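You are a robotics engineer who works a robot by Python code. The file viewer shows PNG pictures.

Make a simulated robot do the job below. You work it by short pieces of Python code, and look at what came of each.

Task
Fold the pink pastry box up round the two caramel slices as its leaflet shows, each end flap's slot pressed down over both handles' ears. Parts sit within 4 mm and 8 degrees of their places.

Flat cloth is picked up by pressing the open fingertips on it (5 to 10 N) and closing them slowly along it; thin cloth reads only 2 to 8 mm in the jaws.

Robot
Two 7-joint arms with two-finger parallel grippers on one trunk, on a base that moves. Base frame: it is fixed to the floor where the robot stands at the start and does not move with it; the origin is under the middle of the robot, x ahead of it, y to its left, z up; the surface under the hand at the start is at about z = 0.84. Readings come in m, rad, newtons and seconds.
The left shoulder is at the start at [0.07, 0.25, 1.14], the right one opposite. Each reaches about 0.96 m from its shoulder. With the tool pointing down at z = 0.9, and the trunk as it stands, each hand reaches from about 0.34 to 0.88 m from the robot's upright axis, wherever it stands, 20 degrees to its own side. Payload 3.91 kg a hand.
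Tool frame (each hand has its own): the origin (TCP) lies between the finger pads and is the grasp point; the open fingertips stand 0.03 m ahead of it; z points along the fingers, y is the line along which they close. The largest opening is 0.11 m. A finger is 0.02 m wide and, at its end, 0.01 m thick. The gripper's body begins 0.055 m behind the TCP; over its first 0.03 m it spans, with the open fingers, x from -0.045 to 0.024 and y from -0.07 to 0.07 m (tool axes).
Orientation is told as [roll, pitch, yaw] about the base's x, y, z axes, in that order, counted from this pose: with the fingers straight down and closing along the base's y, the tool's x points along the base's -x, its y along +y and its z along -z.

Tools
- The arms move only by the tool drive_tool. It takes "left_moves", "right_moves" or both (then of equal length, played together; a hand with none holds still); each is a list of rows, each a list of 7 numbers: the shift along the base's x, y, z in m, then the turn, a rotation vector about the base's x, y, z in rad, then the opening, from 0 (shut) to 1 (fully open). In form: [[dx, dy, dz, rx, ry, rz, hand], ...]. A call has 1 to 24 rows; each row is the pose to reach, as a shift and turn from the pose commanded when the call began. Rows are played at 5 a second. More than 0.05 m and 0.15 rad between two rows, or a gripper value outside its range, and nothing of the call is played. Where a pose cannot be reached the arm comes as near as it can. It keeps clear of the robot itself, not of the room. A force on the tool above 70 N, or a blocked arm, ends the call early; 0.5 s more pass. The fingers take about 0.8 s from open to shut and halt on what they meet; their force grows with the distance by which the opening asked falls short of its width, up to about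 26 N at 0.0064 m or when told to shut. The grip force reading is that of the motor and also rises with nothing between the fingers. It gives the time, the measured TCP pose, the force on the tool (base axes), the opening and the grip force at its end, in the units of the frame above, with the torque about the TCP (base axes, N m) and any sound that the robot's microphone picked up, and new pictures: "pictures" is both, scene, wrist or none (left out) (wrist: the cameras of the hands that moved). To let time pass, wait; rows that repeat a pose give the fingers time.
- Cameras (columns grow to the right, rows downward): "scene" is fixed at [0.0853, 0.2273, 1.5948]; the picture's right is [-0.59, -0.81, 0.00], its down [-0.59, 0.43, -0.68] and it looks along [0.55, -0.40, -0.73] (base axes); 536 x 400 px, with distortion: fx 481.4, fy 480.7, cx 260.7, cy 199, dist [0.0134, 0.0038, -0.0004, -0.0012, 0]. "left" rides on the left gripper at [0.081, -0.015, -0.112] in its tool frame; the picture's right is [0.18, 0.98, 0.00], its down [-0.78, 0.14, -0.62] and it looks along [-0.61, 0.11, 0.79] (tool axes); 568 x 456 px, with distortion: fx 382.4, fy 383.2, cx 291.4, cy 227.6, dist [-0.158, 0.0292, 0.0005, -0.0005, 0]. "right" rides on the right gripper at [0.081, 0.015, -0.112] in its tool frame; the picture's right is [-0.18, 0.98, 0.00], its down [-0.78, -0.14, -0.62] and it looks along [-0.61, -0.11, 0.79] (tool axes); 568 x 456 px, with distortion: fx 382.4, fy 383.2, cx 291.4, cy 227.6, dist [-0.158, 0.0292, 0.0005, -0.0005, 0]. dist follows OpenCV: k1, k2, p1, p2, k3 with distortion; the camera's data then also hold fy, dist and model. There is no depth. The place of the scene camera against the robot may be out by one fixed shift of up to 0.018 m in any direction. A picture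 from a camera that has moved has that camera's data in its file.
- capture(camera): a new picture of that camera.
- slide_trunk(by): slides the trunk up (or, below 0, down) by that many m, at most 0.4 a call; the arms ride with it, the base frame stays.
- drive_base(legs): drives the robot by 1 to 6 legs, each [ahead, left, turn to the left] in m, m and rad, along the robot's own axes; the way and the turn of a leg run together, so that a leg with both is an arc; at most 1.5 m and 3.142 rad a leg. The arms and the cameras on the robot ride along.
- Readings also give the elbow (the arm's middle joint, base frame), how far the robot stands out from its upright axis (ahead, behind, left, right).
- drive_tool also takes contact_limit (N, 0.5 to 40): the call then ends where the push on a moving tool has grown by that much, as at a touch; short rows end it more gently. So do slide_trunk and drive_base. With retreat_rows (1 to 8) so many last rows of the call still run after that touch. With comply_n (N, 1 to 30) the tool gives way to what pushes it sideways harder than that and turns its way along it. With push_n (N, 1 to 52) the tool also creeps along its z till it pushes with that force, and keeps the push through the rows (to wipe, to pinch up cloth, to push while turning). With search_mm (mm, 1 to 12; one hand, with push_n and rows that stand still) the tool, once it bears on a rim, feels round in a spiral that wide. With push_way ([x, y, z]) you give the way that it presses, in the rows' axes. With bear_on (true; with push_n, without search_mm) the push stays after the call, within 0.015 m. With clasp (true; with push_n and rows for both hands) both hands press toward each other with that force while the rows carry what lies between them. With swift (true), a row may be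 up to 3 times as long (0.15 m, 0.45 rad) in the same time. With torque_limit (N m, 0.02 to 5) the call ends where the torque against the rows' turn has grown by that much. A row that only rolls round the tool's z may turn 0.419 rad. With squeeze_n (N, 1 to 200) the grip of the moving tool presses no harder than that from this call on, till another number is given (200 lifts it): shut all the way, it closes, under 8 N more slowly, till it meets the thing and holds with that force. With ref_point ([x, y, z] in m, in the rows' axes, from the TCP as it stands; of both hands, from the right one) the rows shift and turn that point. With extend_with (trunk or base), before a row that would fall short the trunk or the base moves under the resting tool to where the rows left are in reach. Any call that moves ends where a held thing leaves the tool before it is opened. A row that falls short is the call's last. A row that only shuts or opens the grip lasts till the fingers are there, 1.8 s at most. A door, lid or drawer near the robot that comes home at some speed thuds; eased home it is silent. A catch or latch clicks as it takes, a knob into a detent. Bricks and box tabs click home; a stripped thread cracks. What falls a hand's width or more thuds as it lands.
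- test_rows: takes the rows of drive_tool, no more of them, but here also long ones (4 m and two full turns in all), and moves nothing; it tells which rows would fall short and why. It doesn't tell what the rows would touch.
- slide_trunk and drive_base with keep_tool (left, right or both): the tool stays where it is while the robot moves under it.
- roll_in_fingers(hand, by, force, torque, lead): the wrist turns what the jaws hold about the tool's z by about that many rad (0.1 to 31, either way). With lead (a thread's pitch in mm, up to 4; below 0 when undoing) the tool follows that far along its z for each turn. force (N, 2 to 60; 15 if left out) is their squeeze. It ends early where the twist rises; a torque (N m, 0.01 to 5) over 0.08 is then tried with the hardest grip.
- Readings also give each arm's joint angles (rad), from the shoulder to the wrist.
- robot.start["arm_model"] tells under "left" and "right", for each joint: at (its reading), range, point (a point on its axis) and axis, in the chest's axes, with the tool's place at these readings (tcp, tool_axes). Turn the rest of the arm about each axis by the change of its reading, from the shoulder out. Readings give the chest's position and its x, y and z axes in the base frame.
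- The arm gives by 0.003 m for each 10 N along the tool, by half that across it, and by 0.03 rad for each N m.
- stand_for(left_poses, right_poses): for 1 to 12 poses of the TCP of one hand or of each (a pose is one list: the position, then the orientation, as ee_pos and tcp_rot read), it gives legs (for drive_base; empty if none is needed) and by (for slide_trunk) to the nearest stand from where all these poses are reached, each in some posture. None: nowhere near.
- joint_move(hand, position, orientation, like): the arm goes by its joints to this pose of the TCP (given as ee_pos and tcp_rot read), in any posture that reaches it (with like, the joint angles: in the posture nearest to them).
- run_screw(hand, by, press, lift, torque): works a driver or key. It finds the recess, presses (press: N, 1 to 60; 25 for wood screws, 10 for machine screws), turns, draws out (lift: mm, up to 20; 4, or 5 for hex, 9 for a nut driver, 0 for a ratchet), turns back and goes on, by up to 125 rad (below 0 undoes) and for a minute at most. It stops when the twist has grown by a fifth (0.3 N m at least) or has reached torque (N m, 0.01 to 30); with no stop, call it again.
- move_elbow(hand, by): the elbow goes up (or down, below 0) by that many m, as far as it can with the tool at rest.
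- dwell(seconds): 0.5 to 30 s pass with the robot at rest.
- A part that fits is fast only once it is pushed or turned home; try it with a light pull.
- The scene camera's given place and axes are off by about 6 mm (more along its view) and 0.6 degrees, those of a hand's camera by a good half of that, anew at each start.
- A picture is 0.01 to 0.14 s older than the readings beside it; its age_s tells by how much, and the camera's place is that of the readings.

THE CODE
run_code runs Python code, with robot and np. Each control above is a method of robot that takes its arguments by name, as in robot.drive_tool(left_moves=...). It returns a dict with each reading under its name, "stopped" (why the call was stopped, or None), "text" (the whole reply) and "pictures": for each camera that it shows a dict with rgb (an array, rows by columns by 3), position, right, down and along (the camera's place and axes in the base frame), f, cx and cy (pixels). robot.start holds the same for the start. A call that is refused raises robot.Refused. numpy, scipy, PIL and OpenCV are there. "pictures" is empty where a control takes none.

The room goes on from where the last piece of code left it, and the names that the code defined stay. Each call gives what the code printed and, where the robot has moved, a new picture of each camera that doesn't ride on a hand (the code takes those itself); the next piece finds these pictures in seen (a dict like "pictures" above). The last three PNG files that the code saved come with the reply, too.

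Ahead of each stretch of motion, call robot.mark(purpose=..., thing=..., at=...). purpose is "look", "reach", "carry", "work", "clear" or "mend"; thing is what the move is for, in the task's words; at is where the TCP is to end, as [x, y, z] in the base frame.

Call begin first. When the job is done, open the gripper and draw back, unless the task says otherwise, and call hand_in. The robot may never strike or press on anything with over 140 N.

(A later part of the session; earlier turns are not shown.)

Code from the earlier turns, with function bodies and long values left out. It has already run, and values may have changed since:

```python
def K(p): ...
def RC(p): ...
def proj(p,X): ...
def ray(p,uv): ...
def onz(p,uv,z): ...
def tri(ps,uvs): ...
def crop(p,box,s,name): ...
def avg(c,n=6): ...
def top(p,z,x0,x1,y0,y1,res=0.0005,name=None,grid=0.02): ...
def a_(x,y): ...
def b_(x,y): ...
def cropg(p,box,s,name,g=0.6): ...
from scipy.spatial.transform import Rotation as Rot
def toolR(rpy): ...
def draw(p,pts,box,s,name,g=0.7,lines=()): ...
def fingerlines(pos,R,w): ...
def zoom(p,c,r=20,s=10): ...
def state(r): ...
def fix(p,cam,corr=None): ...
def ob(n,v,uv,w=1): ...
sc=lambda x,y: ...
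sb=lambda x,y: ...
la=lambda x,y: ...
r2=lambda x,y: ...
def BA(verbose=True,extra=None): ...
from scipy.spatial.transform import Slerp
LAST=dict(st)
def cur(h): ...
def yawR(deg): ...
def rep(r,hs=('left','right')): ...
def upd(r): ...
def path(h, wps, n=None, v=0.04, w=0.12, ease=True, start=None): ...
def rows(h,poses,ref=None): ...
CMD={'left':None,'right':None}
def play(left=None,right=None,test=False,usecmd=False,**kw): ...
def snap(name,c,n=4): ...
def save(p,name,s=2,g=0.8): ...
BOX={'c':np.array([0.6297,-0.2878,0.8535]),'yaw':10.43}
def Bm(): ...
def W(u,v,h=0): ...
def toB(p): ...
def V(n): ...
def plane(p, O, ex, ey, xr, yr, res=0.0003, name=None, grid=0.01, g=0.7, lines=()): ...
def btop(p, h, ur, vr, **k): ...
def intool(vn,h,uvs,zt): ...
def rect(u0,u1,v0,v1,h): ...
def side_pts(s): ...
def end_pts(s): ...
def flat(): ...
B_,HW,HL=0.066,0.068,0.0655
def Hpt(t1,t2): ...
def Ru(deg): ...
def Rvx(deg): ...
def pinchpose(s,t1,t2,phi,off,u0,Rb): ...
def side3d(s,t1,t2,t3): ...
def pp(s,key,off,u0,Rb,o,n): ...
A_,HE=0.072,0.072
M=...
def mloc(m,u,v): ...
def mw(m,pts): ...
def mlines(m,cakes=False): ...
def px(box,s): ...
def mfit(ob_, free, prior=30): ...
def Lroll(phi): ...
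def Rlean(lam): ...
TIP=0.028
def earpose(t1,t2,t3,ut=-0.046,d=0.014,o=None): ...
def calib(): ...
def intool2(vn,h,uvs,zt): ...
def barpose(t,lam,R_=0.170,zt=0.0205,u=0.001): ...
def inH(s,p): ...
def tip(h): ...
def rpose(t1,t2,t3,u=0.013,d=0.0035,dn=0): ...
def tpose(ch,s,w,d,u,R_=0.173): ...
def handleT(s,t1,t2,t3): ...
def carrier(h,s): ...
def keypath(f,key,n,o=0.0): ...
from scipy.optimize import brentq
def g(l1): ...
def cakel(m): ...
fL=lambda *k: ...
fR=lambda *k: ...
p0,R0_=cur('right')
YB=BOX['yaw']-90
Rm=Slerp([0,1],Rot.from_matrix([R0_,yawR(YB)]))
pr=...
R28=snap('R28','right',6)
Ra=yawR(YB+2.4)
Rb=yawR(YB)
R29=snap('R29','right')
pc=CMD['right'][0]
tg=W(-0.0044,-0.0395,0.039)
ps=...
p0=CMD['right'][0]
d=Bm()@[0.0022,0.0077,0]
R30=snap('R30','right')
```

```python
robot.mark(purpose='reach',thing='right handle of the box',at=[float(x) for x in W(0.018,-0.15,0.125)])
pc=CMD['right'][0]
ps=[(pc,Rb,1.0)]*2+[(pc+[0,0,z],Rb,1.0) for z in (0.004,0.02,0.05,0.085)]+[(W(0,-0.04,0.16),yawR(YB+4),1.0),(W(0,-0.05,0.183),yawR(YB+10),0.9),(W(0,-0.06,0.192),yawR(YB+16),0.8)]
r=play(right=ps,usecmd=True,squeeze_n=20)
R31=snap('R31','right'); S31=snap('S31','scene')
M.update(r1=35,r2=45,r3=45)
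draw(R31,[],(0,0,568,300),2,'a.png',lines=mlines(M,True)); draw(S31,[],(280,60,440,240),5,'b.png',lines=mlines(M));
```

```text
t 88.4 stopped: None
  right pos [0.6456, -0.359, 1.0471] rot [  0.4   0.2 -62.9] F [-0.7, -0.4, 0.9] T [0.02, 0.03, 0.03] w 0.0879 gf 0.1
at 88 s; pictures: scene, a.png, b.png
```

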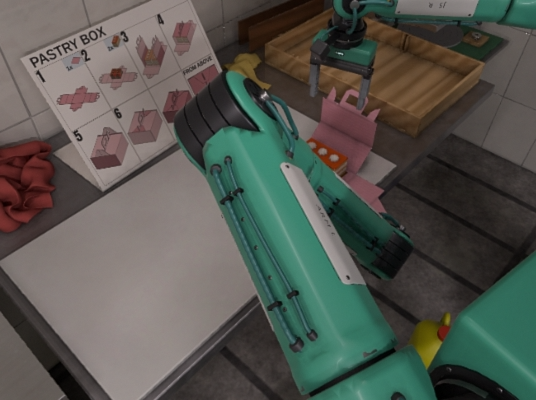

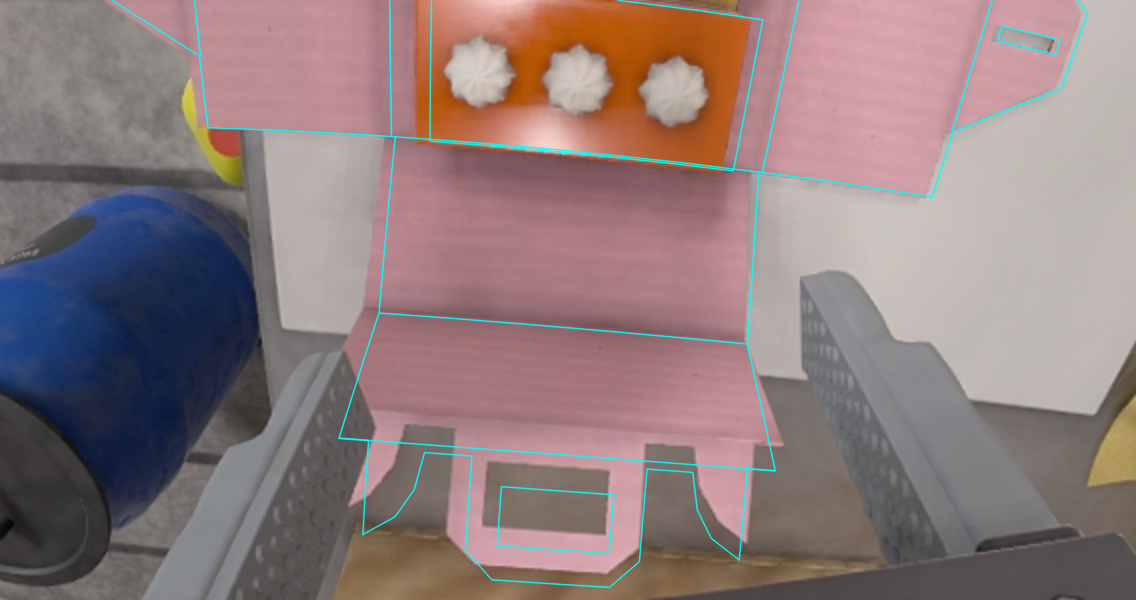

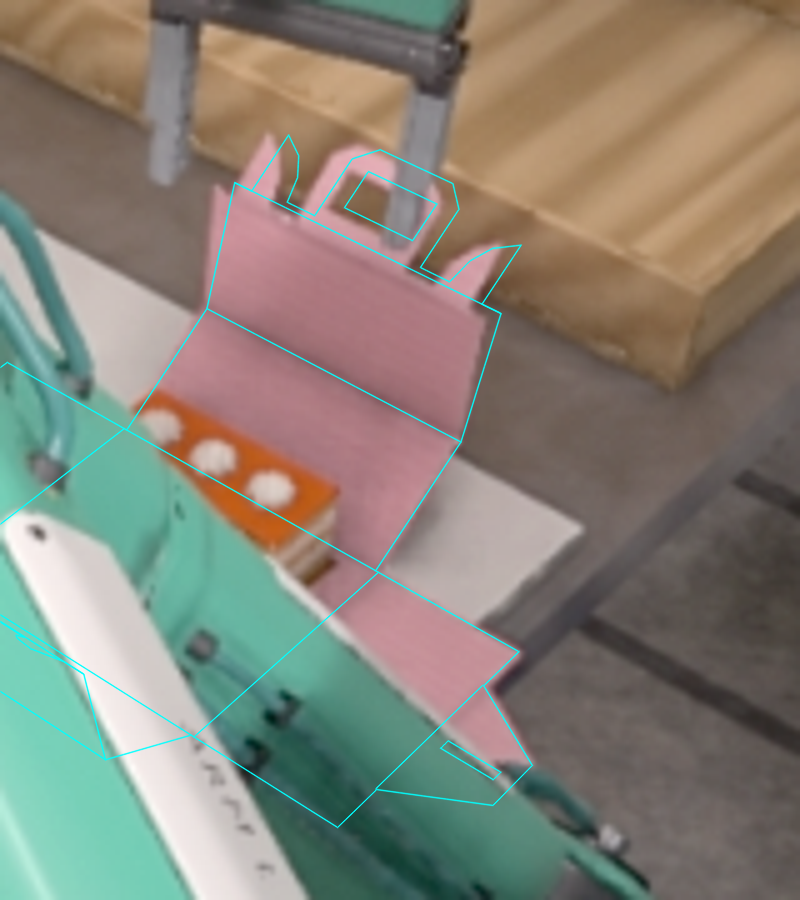

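```python
a=px((0,0),2); b=px((280,60),5)
mfit([(R31,(70.5,-66),a(754,172)),(R31,(-70.5,-66),a(385,138)),(R31,(-144.5,-66),a(198,127)),(R31,(144.5,-66),a(929,197)),(R31,(-70.5,-134),a(364,308)),(R31,(70.5,-134),a(745,338)),(R31,(70.5,-199.5),a(783,446)),(R31,(-18,-211),a(486,461)),(R31,(18,-211),a(610,471)),(R31,(18,-230),a(606,535)),(R31,(-18,-230),a(482,526)),(R31,(28,-202),a(645,443)),(R31,(-28,-202),a(455,428)),(R31,(61,-229.5),a(747,544)),
(S31,(70.5,-199.5),b(216,185)),(S31,(-70.5,-199.5),b(484,316)),(S31,(61,-229.5),b(269,131)),(S31,(-61,-229.5),b(503,241)),(S31,(-144.5,-66),b(521,655))],['x','y','yaw','r1','r2','r3'])
k=(M['r1'],M['r2'],M['r3'])
pe,Re=rpose(*k,u=0.0185,d=0.004); p0,R0_=cur('right'); Rm=Slerp([0,1],Rot.from_matrix([R0_,Re]))
pre=pe-Re[:,2]*0.05
pr=path('right',[(W(0.01,-0.14,0.195),Rm(0.6).as_matrix(),0.4),(pre,Re,0.22),(pe-Re[:,2]*0.022,Re,0.2)],v=0.035,w=0.13)
print(len(pr)); r=play(right=pr)
R32=snap('R32','right')
draw(R32,[],(150,0,568,300),3,'a.png',lines=mlines(M));
```

```text
{'x': 0.6316, 'y': -0.2999, 'yaw': 10.9, 'r1': 44.7, 'r2': 44.4, 'r3': 43.3} res mm [1.2 1.  0.8 1.7 1.1 0.6 0.6 0.9 0.6 0.5 0.4 0.7 0.7 1.5 1.4 1.7 0.5 1.5
 1.3]
15
t 91.9 stopped: None
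  right pos [0.6797, -0.4449, 1.0064] rot [44.   0.1 10.9] F [0.1, -0.1, -0.5] T [-0.01, -0.01, -0.02] w 0.022 gf 0.0
at 92 s; pictures: scene, a.png
```

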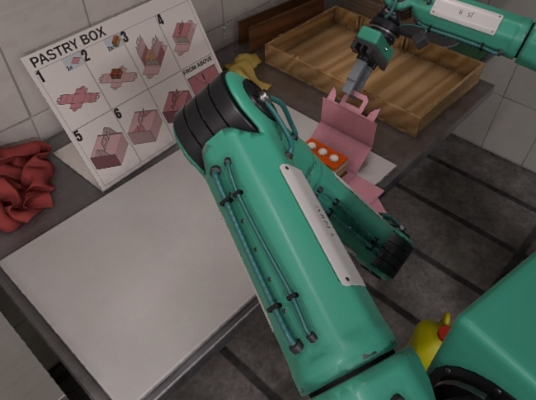

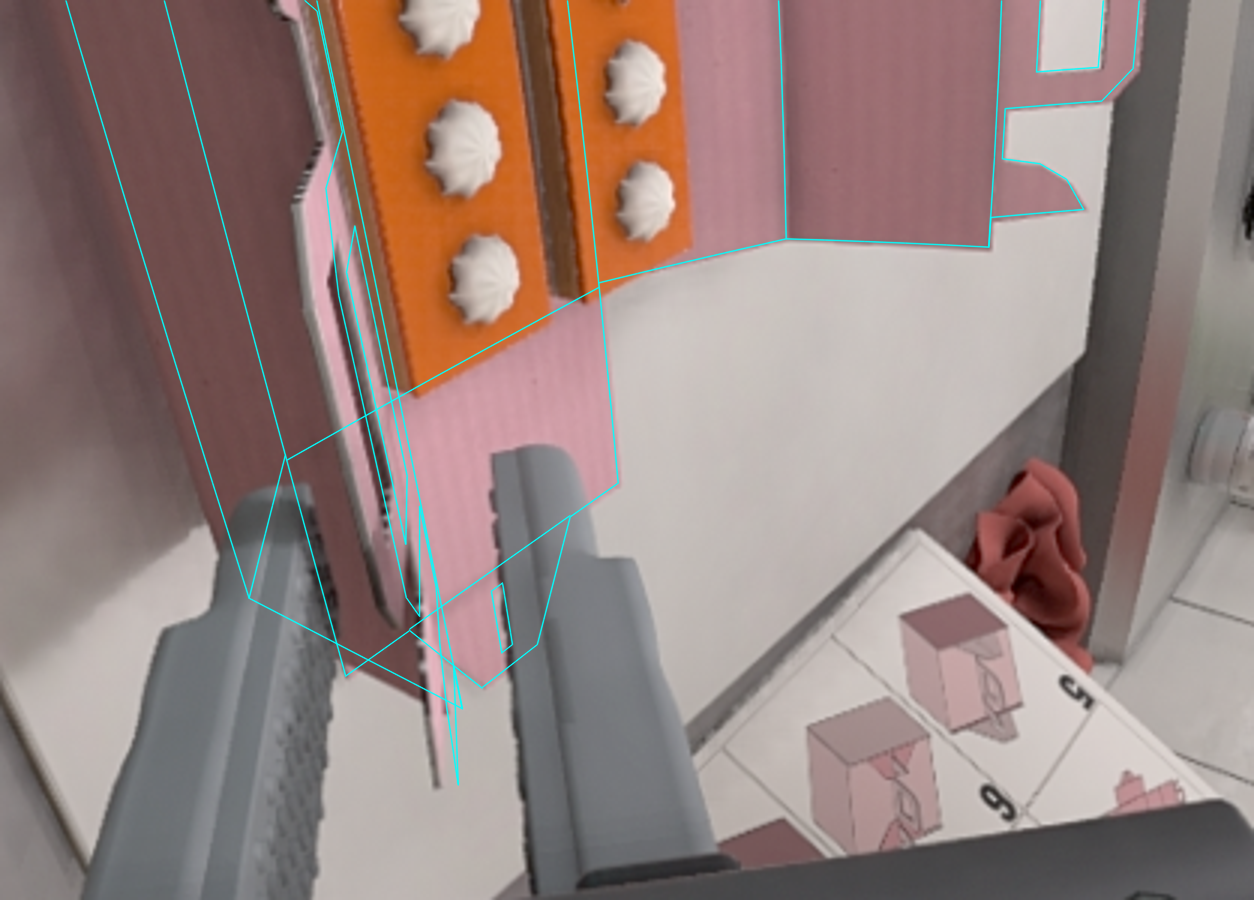

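```python
a=px((150,0),3)
mfit([(R32,(-28,-202),a(326,142)),(R32,(-28,-232),a(301,205)),(R32,(-19,-241),a(312,310)),(R32,(61,-229.5),a(440,787)),(R32,(144.5,66),a(620,485)),(R32,(184,-14.5),a(485,690)),(R32,(70.5,199.5),a(991,250)),(R32,(70.5,134),a(788,242)),(R32,(61,229.5),a(1087,212)),
(S31,(70.5,-199.5),b(216,185)),(S31,(-70.5,-199.5),b(484,316)),(S31,(61,-229.5),b(269,131)),(S31,(-61,-229.5),b(503,241))],['x','y','r1','r2','r3','l1','l2','l3'],prior=3)
k=(M['r1'],M['r2'],M['r3'])
pe,Re=rpose(*k,u=0.0185,d=0.0045,dn=-0.0003); p0,R0_=cur('right'); print((pe-p0)@R0_)
ps=[(p0+(pe-p0)*x,Re,o) for x,o in((0.2,0.2),(0.55,0.18),(0.9,0.14),(1,0.085),(1,0.04),(1,0.04),(1,0.0),(1,0.0))]
r=play(right=ps,squeeze_n=15)
R33=snap('R33','right')
draw(R33,[],(150,0,568,300),3,'a.png',lines=mlines(M,True))
print('right tip in handle frame',inH(-1,tip('right')),'left',inH(1,tip('left')))
```

```text
{'x': 0.6327, 'y': -0.2983, 'r1': 42.8, 'r2': 45.6, 'r3': 44.0, 'l1': 30.5, 'l2': 43.6, 'l3': 25.7} res mm [0.8 0.4 0.4 1.1 0.2 0.5 0.  0.2 0.4 0.9 1.2 0.3 1.6]
[-0.00019129 -0.0040008   0.02081456]
t 94.4 stopped: None
  right pos [0.6777, -0.4355, 0.9878] rot [45.7 -0.2 11. ] F [-0.8, -0.2, 0.2] T [-0.01, 0.04, -0.01] w 0.0013 gf 15.6
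right tip in handle frame [ 0.0182  0.0053 -0.0022] left [-0.0456  0.0122  0.0007]
at 94 s; pictures: scene, a.png
```

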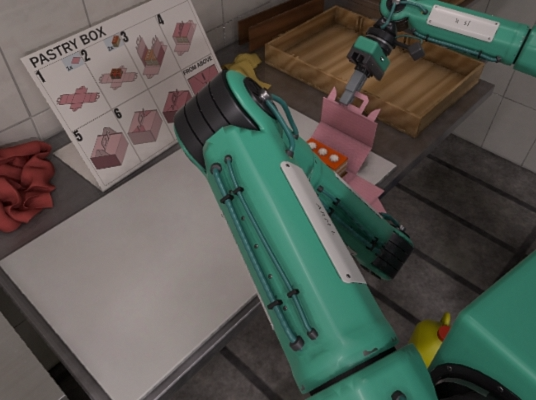

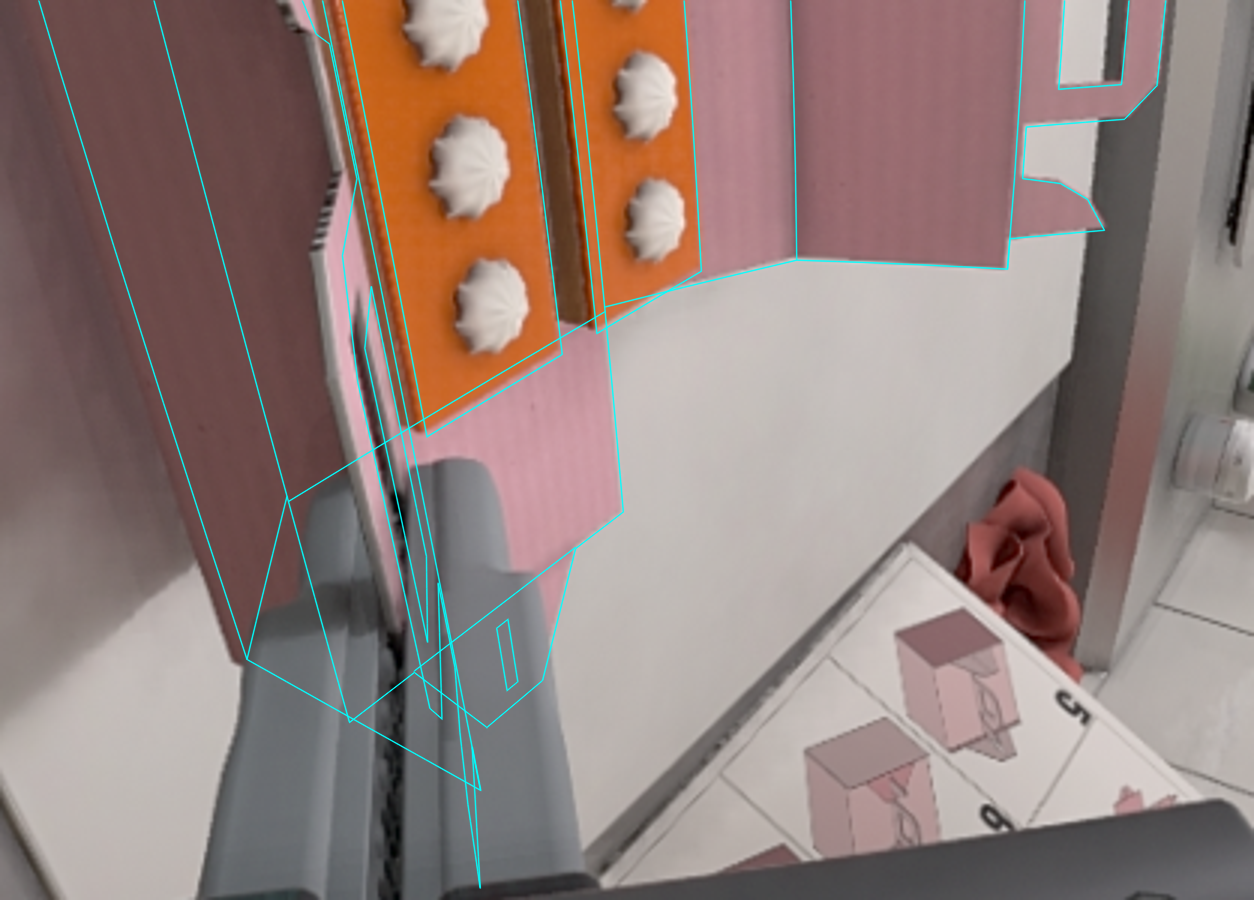

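```python
def ik(v,h,phi=90):
    d=np.hypot(v-B_,h); t2=np.pi-np.arccos((HW**2+HL**2-d*d)/(2*HW*HL))
    t1=np.arctan2(h,v-B_)-np.arctan2(HL*np.sin(t2),HW+HL*np.cos(t2)); t1,t2=np.degrees([t1,t2]); return (t1,t2,t1+t2-phi)
M['r3']=M['r1']+M['r2']-44.3
def g(r1):
    M.update(r1=r1); M['r3']=M['r1']+M['r2']-44.3; return inH(-1,tip('right'))[2]
g(brentq(g,35,50,xtol=0.02)); print(inH(-1,tip('right')), ik(.015,.111), ik(.009,.069))
fL=carrier('left',1); fR=carrier('right',-1)
kL=[(M['l1'],M['l2'],M['l3']),(62,72,60),ik(.009,.069)]; kR=[(M['r1'],M['r2'],M['r3']),(70,47,45),ik(.015,.111)]
robot.mark(purpose='work',thing='lids and handles of the box: bring both handles together',at=[float(x) for x in W(0.0185,0,0.096)])
r=play(left=keypath(fL,kL,13),right=keypath(fR,kR,13))
M.update(zip(['l1','l2','l3'],kL[-1])); M.update(zip(['r1','r2','r3'],kR[-1]))
L34=snap('L34','left'); R34=snap('R34','right')
draw(R34,[],(0,0,568,300),2,'a.png',lines=mlines(M,True)); draw(L34,[],(0,0,568,300),2,'b.png',lines=mlines(M,True));
print(toB(tip('right')),toB(tip('left')))
```

```text
[0.0182 0.0045 0.    ] (np.float64(91.35461362947922), np.float64(47.590728987810074), np.float64(48.9453426172893)) (np.float64(82.83444322378882), np.float64(95.82612264216993), np.float64(88.66056586595874))
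t 97.5 stopped: None
  left pos [0.5579, -0.3031, 0.9371] rot [  50.5   89.4 -118.7] F [0.2, 0.8, 2.0] T [0.03, -0.04, 0.02] w 0.0004 gf 27.1
  right pos [0.6522, -0.3094, 0.9986] rot [-0.1 -0.2 11. ] F [0.8, -0.3, -0.3] T [-0.04, 0.06, 0.05] w 0.0013 gf 16.1
[ 0.01714464 -0.01466732  0.11610018] [-0.04632847  0.00941003  0.08240763]
at 97 s; pictures: scene, a.png, b.png
```

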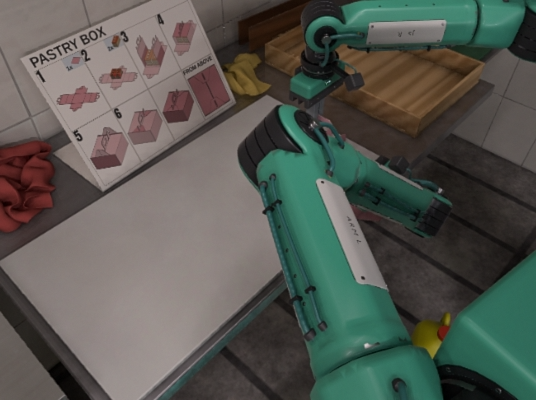

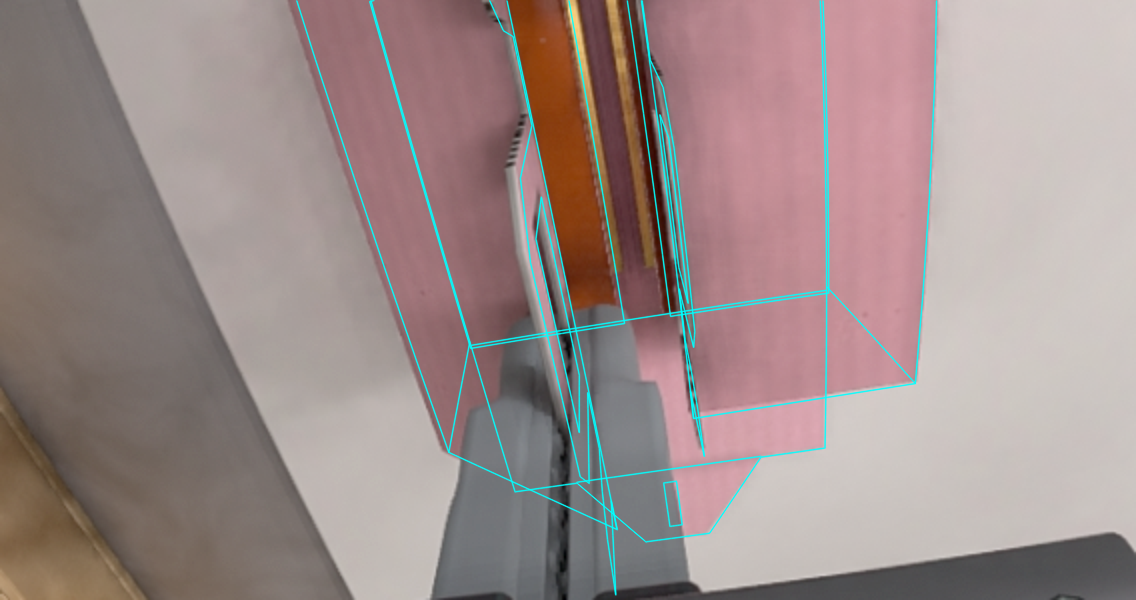

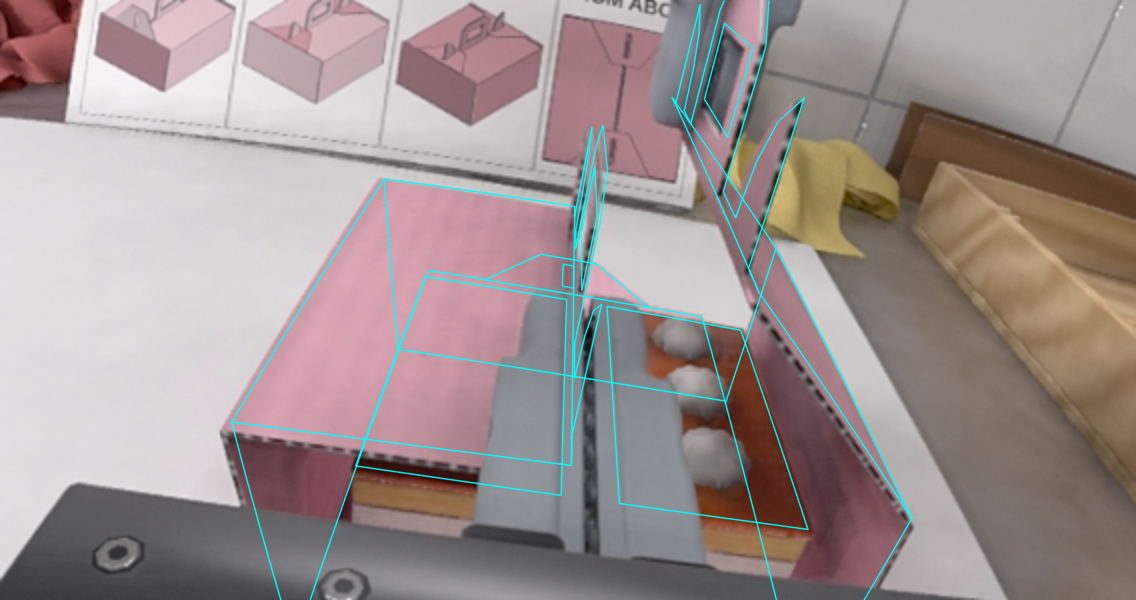

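```python
pc,Rc=CMD['right']; vv=Bm()[:,1]
ps=[(pc+vv*0.0152*x,Rc,o*0.032/0.11) for x,o in((0.15,0.0),(0.45,0.2),(0.8,0.5),(1,0.8),(1,1),(1,1))]
r=play(right=ps,usecmd=True)
L35=snap('L35','left'); R35=snap('R35','right')
draw(R35,[],(0,0,568,300),2,'a.png',lines=mlines(M,True)); draw(L35,[],(0,0,568,300),2,'b.png',lines=mlines(M,True));
print(toB(tip('right')),toB(tip('left')))
```

```text
t 98.8 stopped: None
  right pos [0.6491, -0.2942, 0.9992] rot [ 0.2  0.  11. ] F [0.3, -0.5, -0.4] T [-0.03, -0.01, 0.02] w 0.0327 gf 0.4
[0.016903   0.00098469 0.11670013] [-0.04446711  0.00958688  0.08050592]
at 99 s; pictures: scene, a.png, b.png
```

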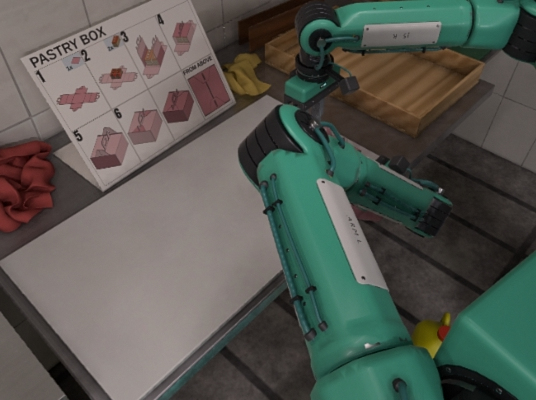

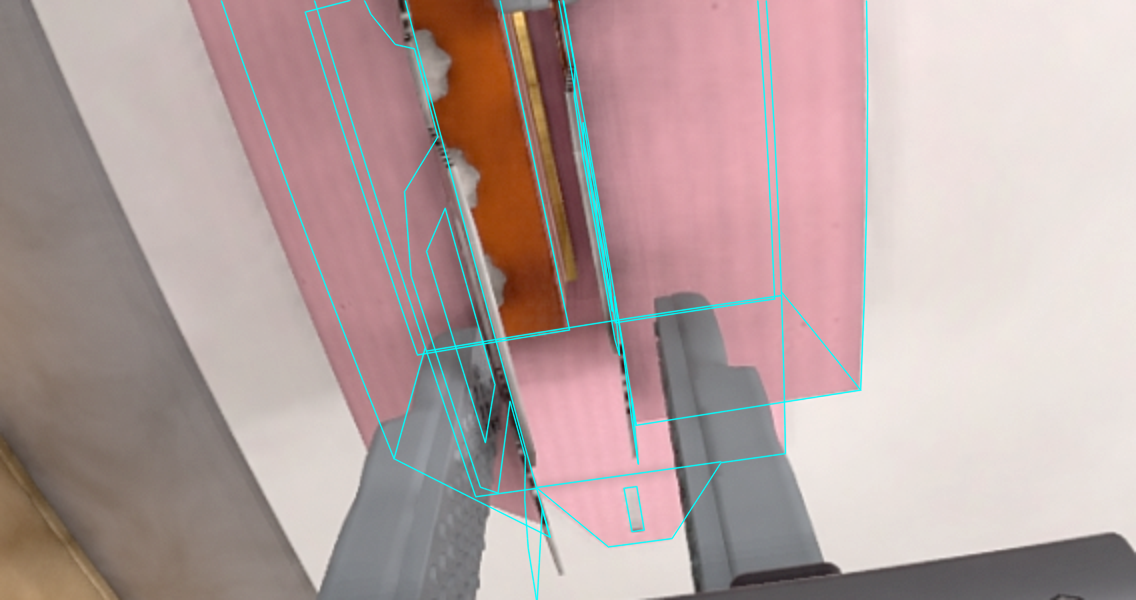

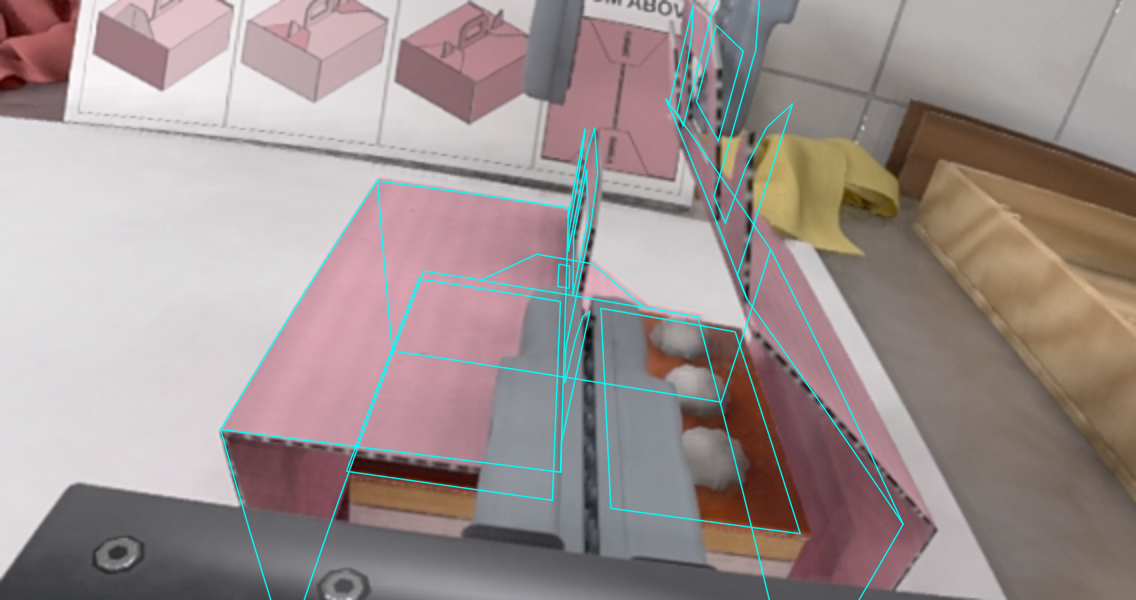

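```python
a=px((0,0),2)
mfit([(L35,(-70.5,-199.5),a(752,335)),(L35,(-61,-229.5),a(752,130)),(L35,(-70.5,-134),a(937,530)),(L35,(-70.5,134),a(222,431)),(L35,(70.5,134),a(379,181)),(R35,(61,-229.5),a(562,574)),(R35,(70.5,-199.5),a(548,533)),(R35,(70.5,134),a(861,389)),(R35,(61,229.5),a(635,457)),(R35,(144.5,66),a(785,452))],['x','y','l1','l2','l3','r1','r2','r3'],prior=10)
Hr=Hpt(M['r1'],M['r2']); print(Hr, Hpt(M['l1'],M['l2']), inH(1,tip('left')))
fL=carrier('left',1)
hh=Hr[1]
ps=[(*fL(*ik(v,h)),0.0) for v,h in((.009,.073),(.009,.083),(.0095,.094),(.011,hh-.003),(.0135,hh),(.0145,hh))]
r=play(left=ps)
M.update(zip(['l1','l2','l3'],ik(.0145,hh)))
L36=snap('L36','left'); R36=snap('R36','right')
draw(R36,[],(0,0,568,300),2,'a.png',lines=mlines(M)); draw(L36,[],(0,0,568,300),2,'b.png',lines=mlines(M));
print(toB(tip('right')),toB(tip('left')))
```

```text
{'x': 0.6324, 'y': -0.2989, 'l1': 82.7, 'l2': 97.9, 'l3': 90.4, 'r1': 86.3, 'r2': 58.2, 'r3': 39.9} res mm [1.5 1.5 2.1 0.2 0.4 1.1 3.6 0.6 0.1 0.4]
[0.01700952 0.10585043] [0.00914095 0.06673769] [-0.0441  0.0138 -0.0011]
t 100.5 stopped: None
  left pos [0.5578, -0.2987, 0.9748] rot [  36.2   89.3 -133.2] F [0.1, 0.6, -0.3] T [0.03, 0.01, 0.01] w 0.0004 gf 26.2
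[0.01731833 0.00120982 0.11670013] [-0.04521842  0.01420335  0.12001071]
at 100 s; pictures: scene, a.png, b.png
```

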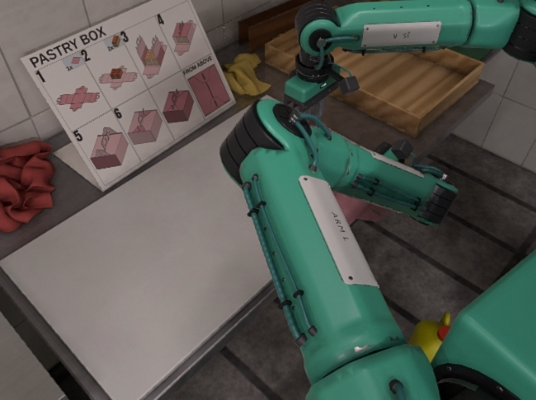

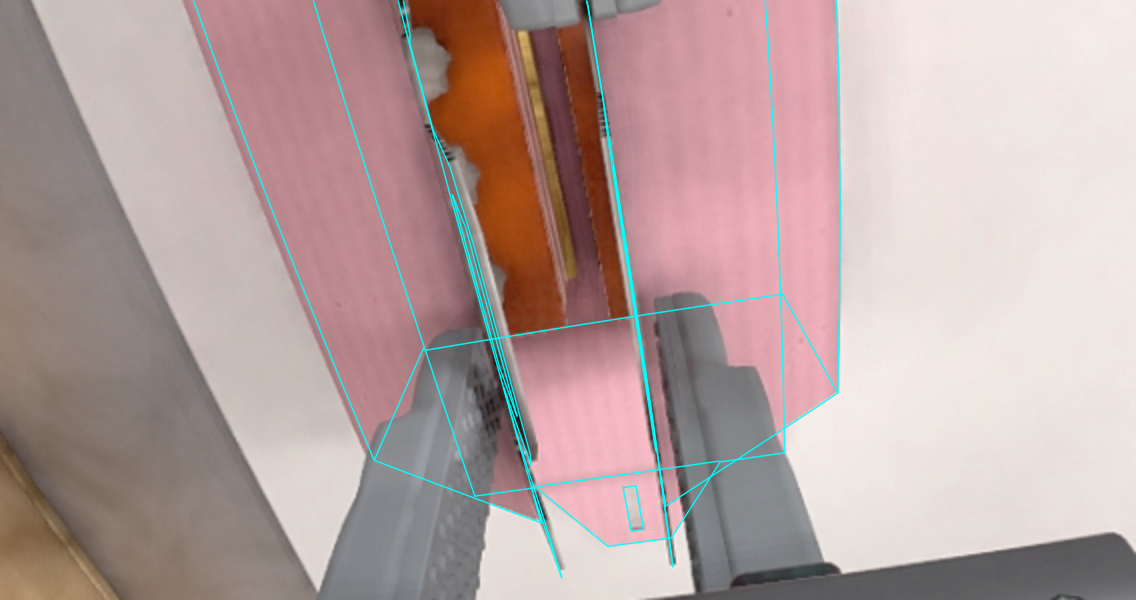

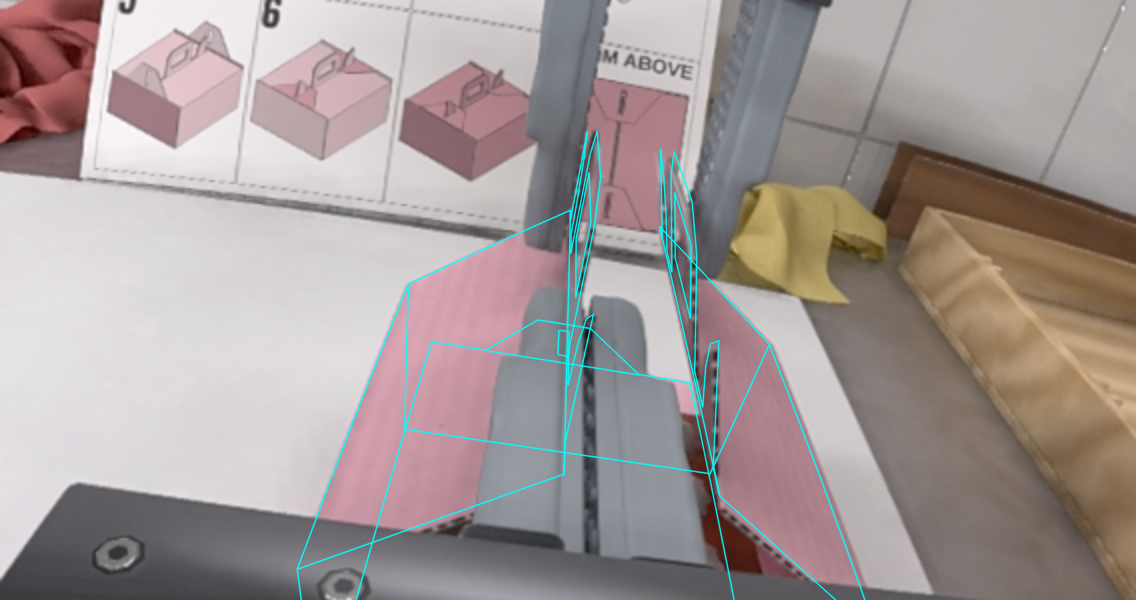

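```python
pl0,Rl=CMD['left']; uu=Bm()[:,0]; pr0,Rr=CMD['right']
tcp_h=toB(cur('right')[0])[2]; 
def rz(h,v=0.0): return pr0+np.array([0,0,h+TIP-tcp_h])+vv*v
pl=[(pl0,Rl,0.06),(pl0,Rl,0.11),(pl0-uu*0.003,Rl,0.11),(pl0-uu*0.015,Rl,0.11),(pl0-uu*0.035,Rl,0.11),(pl0-uu*0.05,Rl,0.11)]
pr=[(rz(h),Rr,0.032/0.11) for h in (0.116,0.115,0.113,0.111,0.109,0.108)]
r=play(left=pl,right=pr,usecmd=True)
L37=snap('L37','left'); R37=snap('R37','right')
draw(R37,[],(0,0,568,300),2,'a.png',lines=mlines(M)); draw(L37,[],(0,0,568,300),2,'b.png',lines=mlines(M));
print(toB(tip('right')),toB(tip('left')))
```

```text
t 102.2 stopped: None
  left pos [0.511, -0.3067, 0.9749] rot [  23.7   89.2 -145.6] F [0.1, 0.1, -0.2] T [0.01, 0.03, -0.02] w 0.0119 gf 0.2
  right pos [0.6482, -0.2935, 0.9895] rot [ 0.2  0.  11. ] F [0.5, 0.3, 0.7] T [0.03, -0.04, -0.01] w 0.0327 gf 0.0
[0.01652623 0.0023815  0.10700013] [-0.09268665  0.01526315  0.12004619]
at 102 s; pictures: scene, a.png, b.png
```

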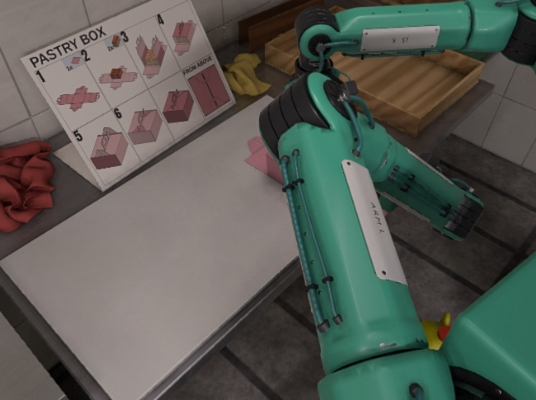

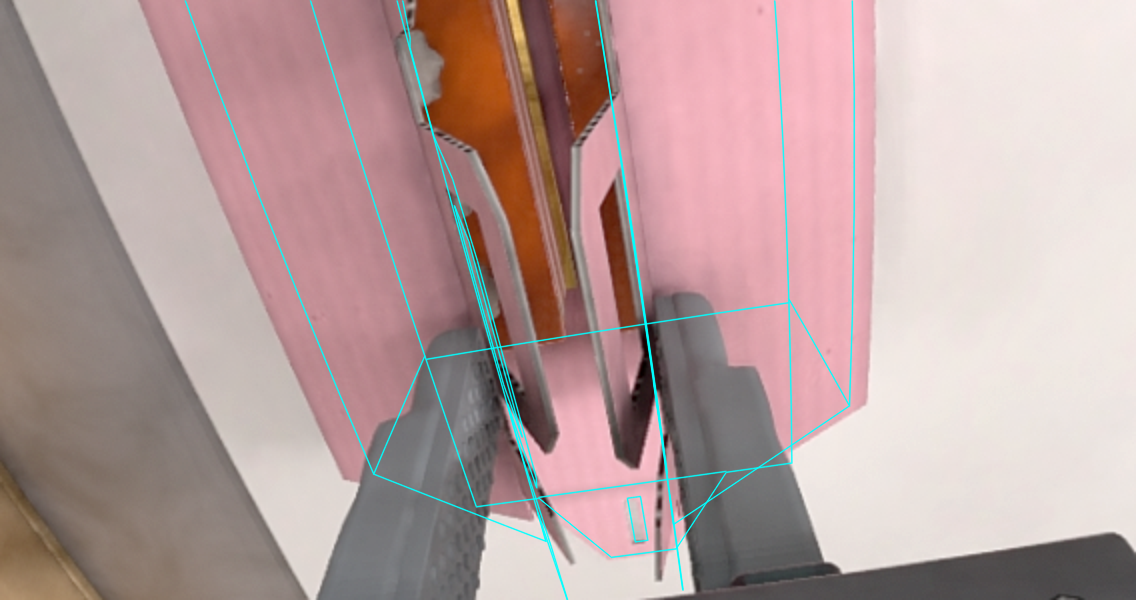

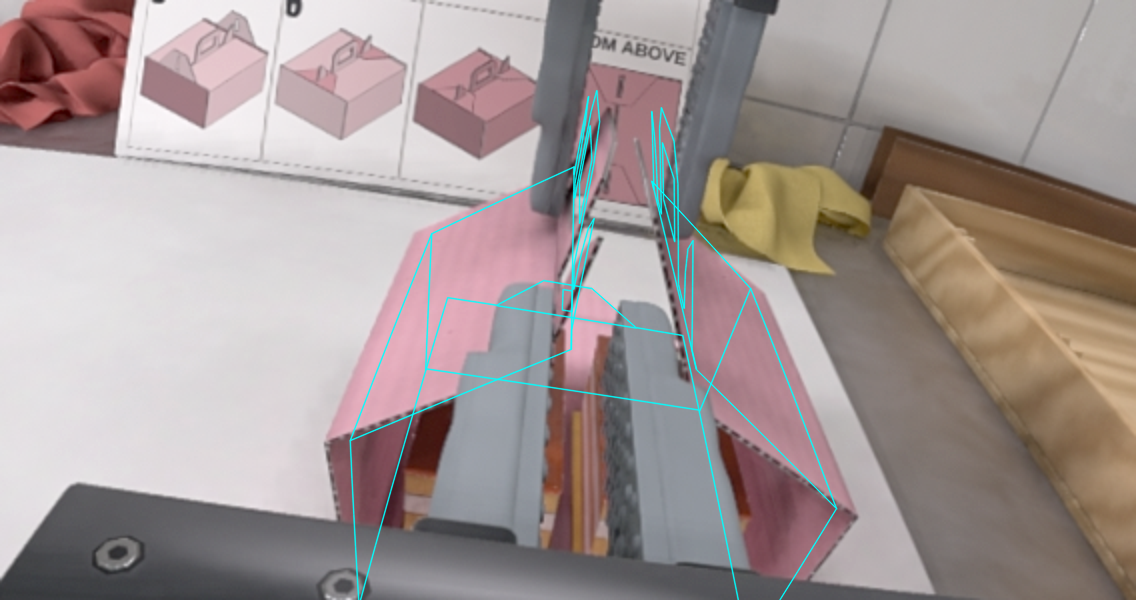

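```python
M.update(l1=83,l2=65,l3=42,r1=80,r2=70,r3=42)
mfit([(L37,(-70.5,-134),a(857,516)),(L37,(-70.5,134),a(325,441)),(L37,(70.5,134),a(416,231)),(L37,(-61,229.5),a(601,237)),(L37,(-19,241),a(616,130)),(R37,(61,-229.5),a(572,563)),(R37,(70.5,-199.5),a(533,519)),(R37,(70.5,134),a(867,403)),(R37,(70.5,-134),a(345,478)),(R37,(61,229.5),a(659,580)),(R37,(144.5,66),a(792,459)),(R37,(-28,-202),a(424,123)),(R37,(-28,-232),a(474,150)),(R37,(-19,-241),a(510,235)),(R37,(19,-241),a(549,452)),(R37,(-28,202),a(617,92)),(R37,(-28,232),a(575,146)),(R37,(-19,241),a(575,232)),(R37,(19,241),a(617,459))],['x','y','l1','l2','l3','r1','r2','r3'],prior=30)
print(Hpt(M['r1'],M['r2']), Hpt(M['l1'],M['l2']), toB(tip('right')))
draw(R37,[],(0,0,568,300),2,'a.png',lines=mlines(M));
```

```text
{'x': 0.6318, 'y': -0.2985, 'l1': 84.8, 'l2': 62.1, 'l3': 42.3, 'r1': 79.9, 'r2': 70.8, 'r3': 37.1} res mm [0.6 2.5 1.4 2.9 4.2 1.6 0.8 0.7 2.1 0.5 0.7 0.9 1.8 2.5 3.7 2.5 2.3 1.
 1.5]
[0.02069689 0.09892142] [0.01730274 0.10352079] [0.01700735 0.00184223 0.10700013]
at 102 s; pictures: a.png
```

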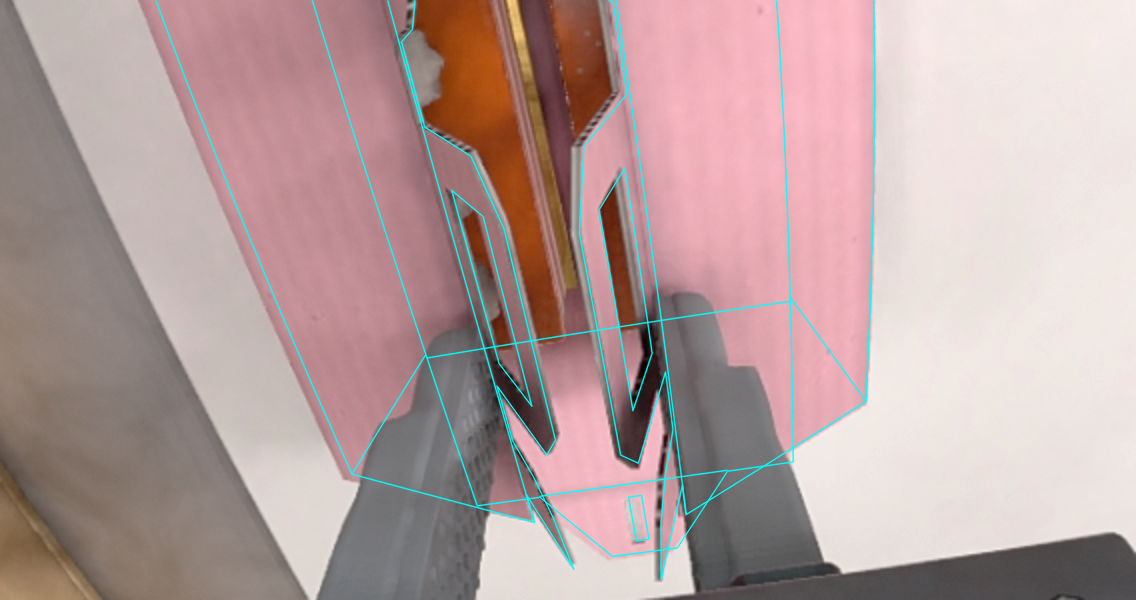

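```python
pr0,Rr=CMD['right']; t0=toB(tip('right'))
ps=[(pr0+np.array([0,0,h-t0[2]])+uu*du-vv*dv,Rr,w/0.11) for h,w,du,dv in ((.105,.0327,.002,0),(.102,.032,.004,.0005),(.098,.029,.005,.001),(.092,.024,.005,.0015),(.086,.018,.005,.0015),(.080,.012,.005,.0015),(.076,.007,.005,.0015),(.074,.005,.005,.0015),(.074,.005,.005,.0015))]
r=play(right=ps,usecmd=True)
L38=snap('L38','left'); R38=snap('R38','right')
M.update(l1=89,l2=88,l3=87,r1=89,r2=91,r3=88)
draw(R38,[],(0,0,568,300),2,'a.png',lines=mlines(M)); draw(L38,[],(0,0,568,300),2,'b.png',lines=mlines(M)); draw(L38,[],(220,60,380,260),5,'c.png')
print(toB(tip('right')),toB(tip('left')))
```

```text
t 104.3 stopped: None
  right pos [0.6545, -0.2938, 0.9564] rot [-0.2 -0.2 10.9] F [0.1, -1.0, 0.1] T [-0.02, 0.01, -0.01] w 0.0043 gf 0.8
[0.02324785 0.00018347 0.07390035] [-0.09230032  0.01428901  0.12024272]
at 104 s; pictures: scene, a.png, b.png, c.png
```

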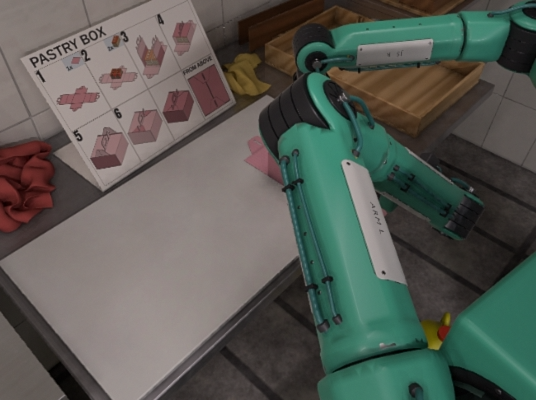

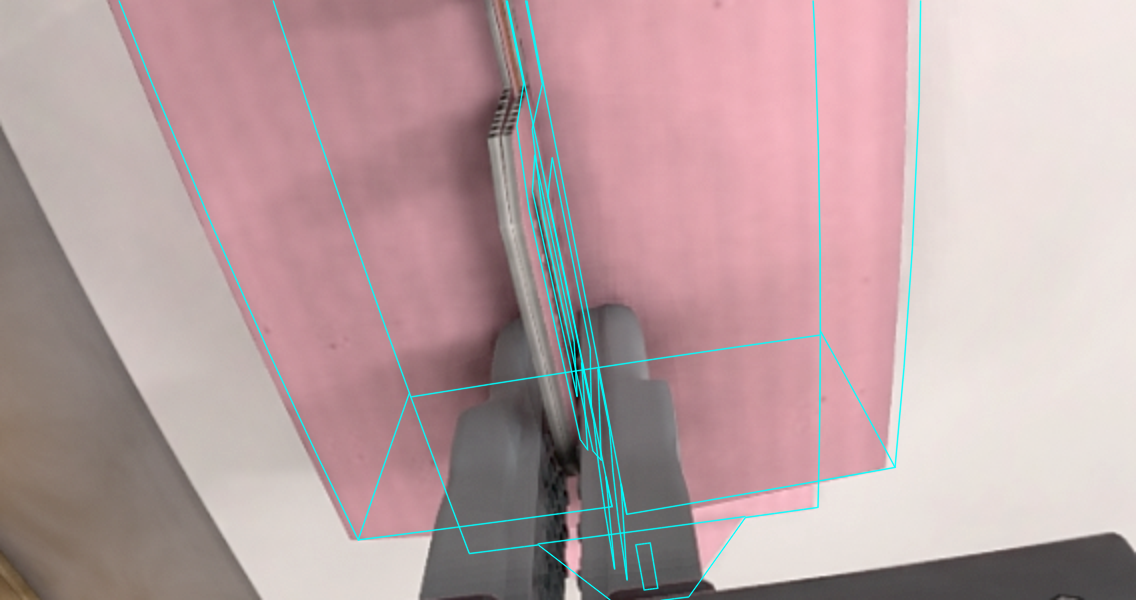

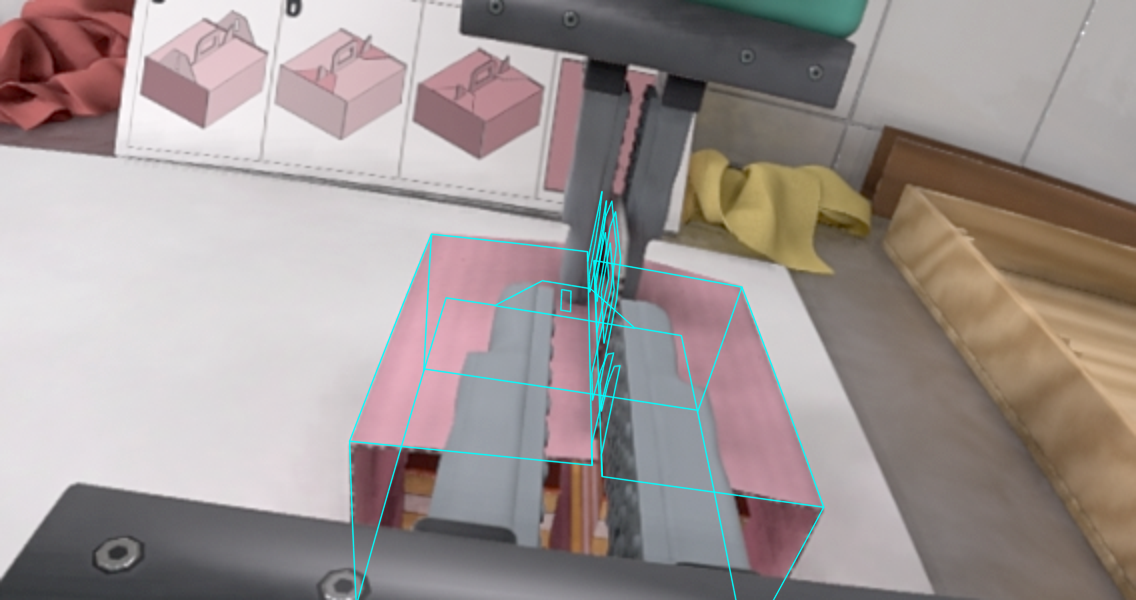

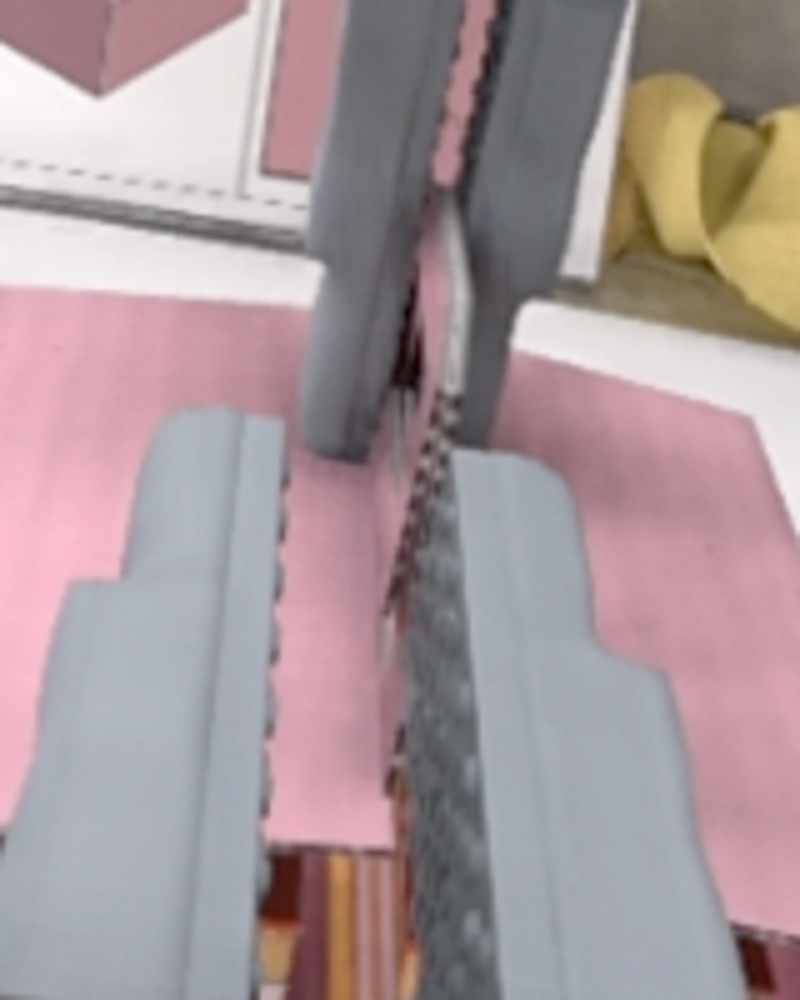

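```python
def LR(beta):
    b_=np.radians(beta); z=np.array([np.cos(b_),0,-np.sin(b_)]); x=np.array([np.sin(b_),0,np.cos(b_)]); return Bm()@np.c_[x,np.cross(z,x),z]
def Lc(u,h,beta,w,v=0.0,cx=0.0):
    R=LR(beta); return W(u,v,h)-R@np.array([cx,0,TIP]),R,w/0.11
def arc(a,r_=0.062): return -(A_+r_*np.cos(np.radians(a)))-0.001*np.sin(np.radians(a)), r_*np.sin(np.radians(a))-0.001*np.cos(np.radians(a))
for beta in (10,20,30):
    long=[Lc(-0.14,0.09,beta/2,0.09,cx=.01),Lc(-0.152,0.03,beta,0.09,cx=.01),Lc(-0.152,-0.012,beta,0.09,cx=.01),Lc(-0.134,-0.012,beta,0.09,cx=.01),Lc(*arc(45),beta,0.09,cx=.01),Lc(*arc(88),beta,0.09,cx=.01),Lc(-0.074,0.105,25,0.014,cx=-.01),Lc(-0.05,0.072,28,0.014,cx=-.01)]
    print(beta,robot.test_rows(left_moves=rows('left',long))['text'])
print(LAST['left_joint angles'],LAST['left_elbow'],LAST['chest position'])
```

```text
10 left hand would fall short: row 1, 2, 3, 4 (row 1: joint 2, 6 at its end (1 is at the shoulder); short by 0.058 m and 0.052 rad; another posture of the arm reaches the last pose; with extend_with the robot looks for a place from which the rows are in reach)
20 left hand would fall short: row 1 (row 1: joint 2, 6 at its end (1 is at the shoulder); short by 0.043 m and 0.105 rad; another posture of the arm reaches the last pose; with extend_with the robot looks for a place from which the rows are in reach)
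30 every row is in reach
[1.826, -0.407, -2.185, 1.747, 0.62, -2.021, -0.721] [0.4253, -0.0803, 1.2252] [0.0049, -0.1614, 1.1442]
at 104 s; pictures: scene
```

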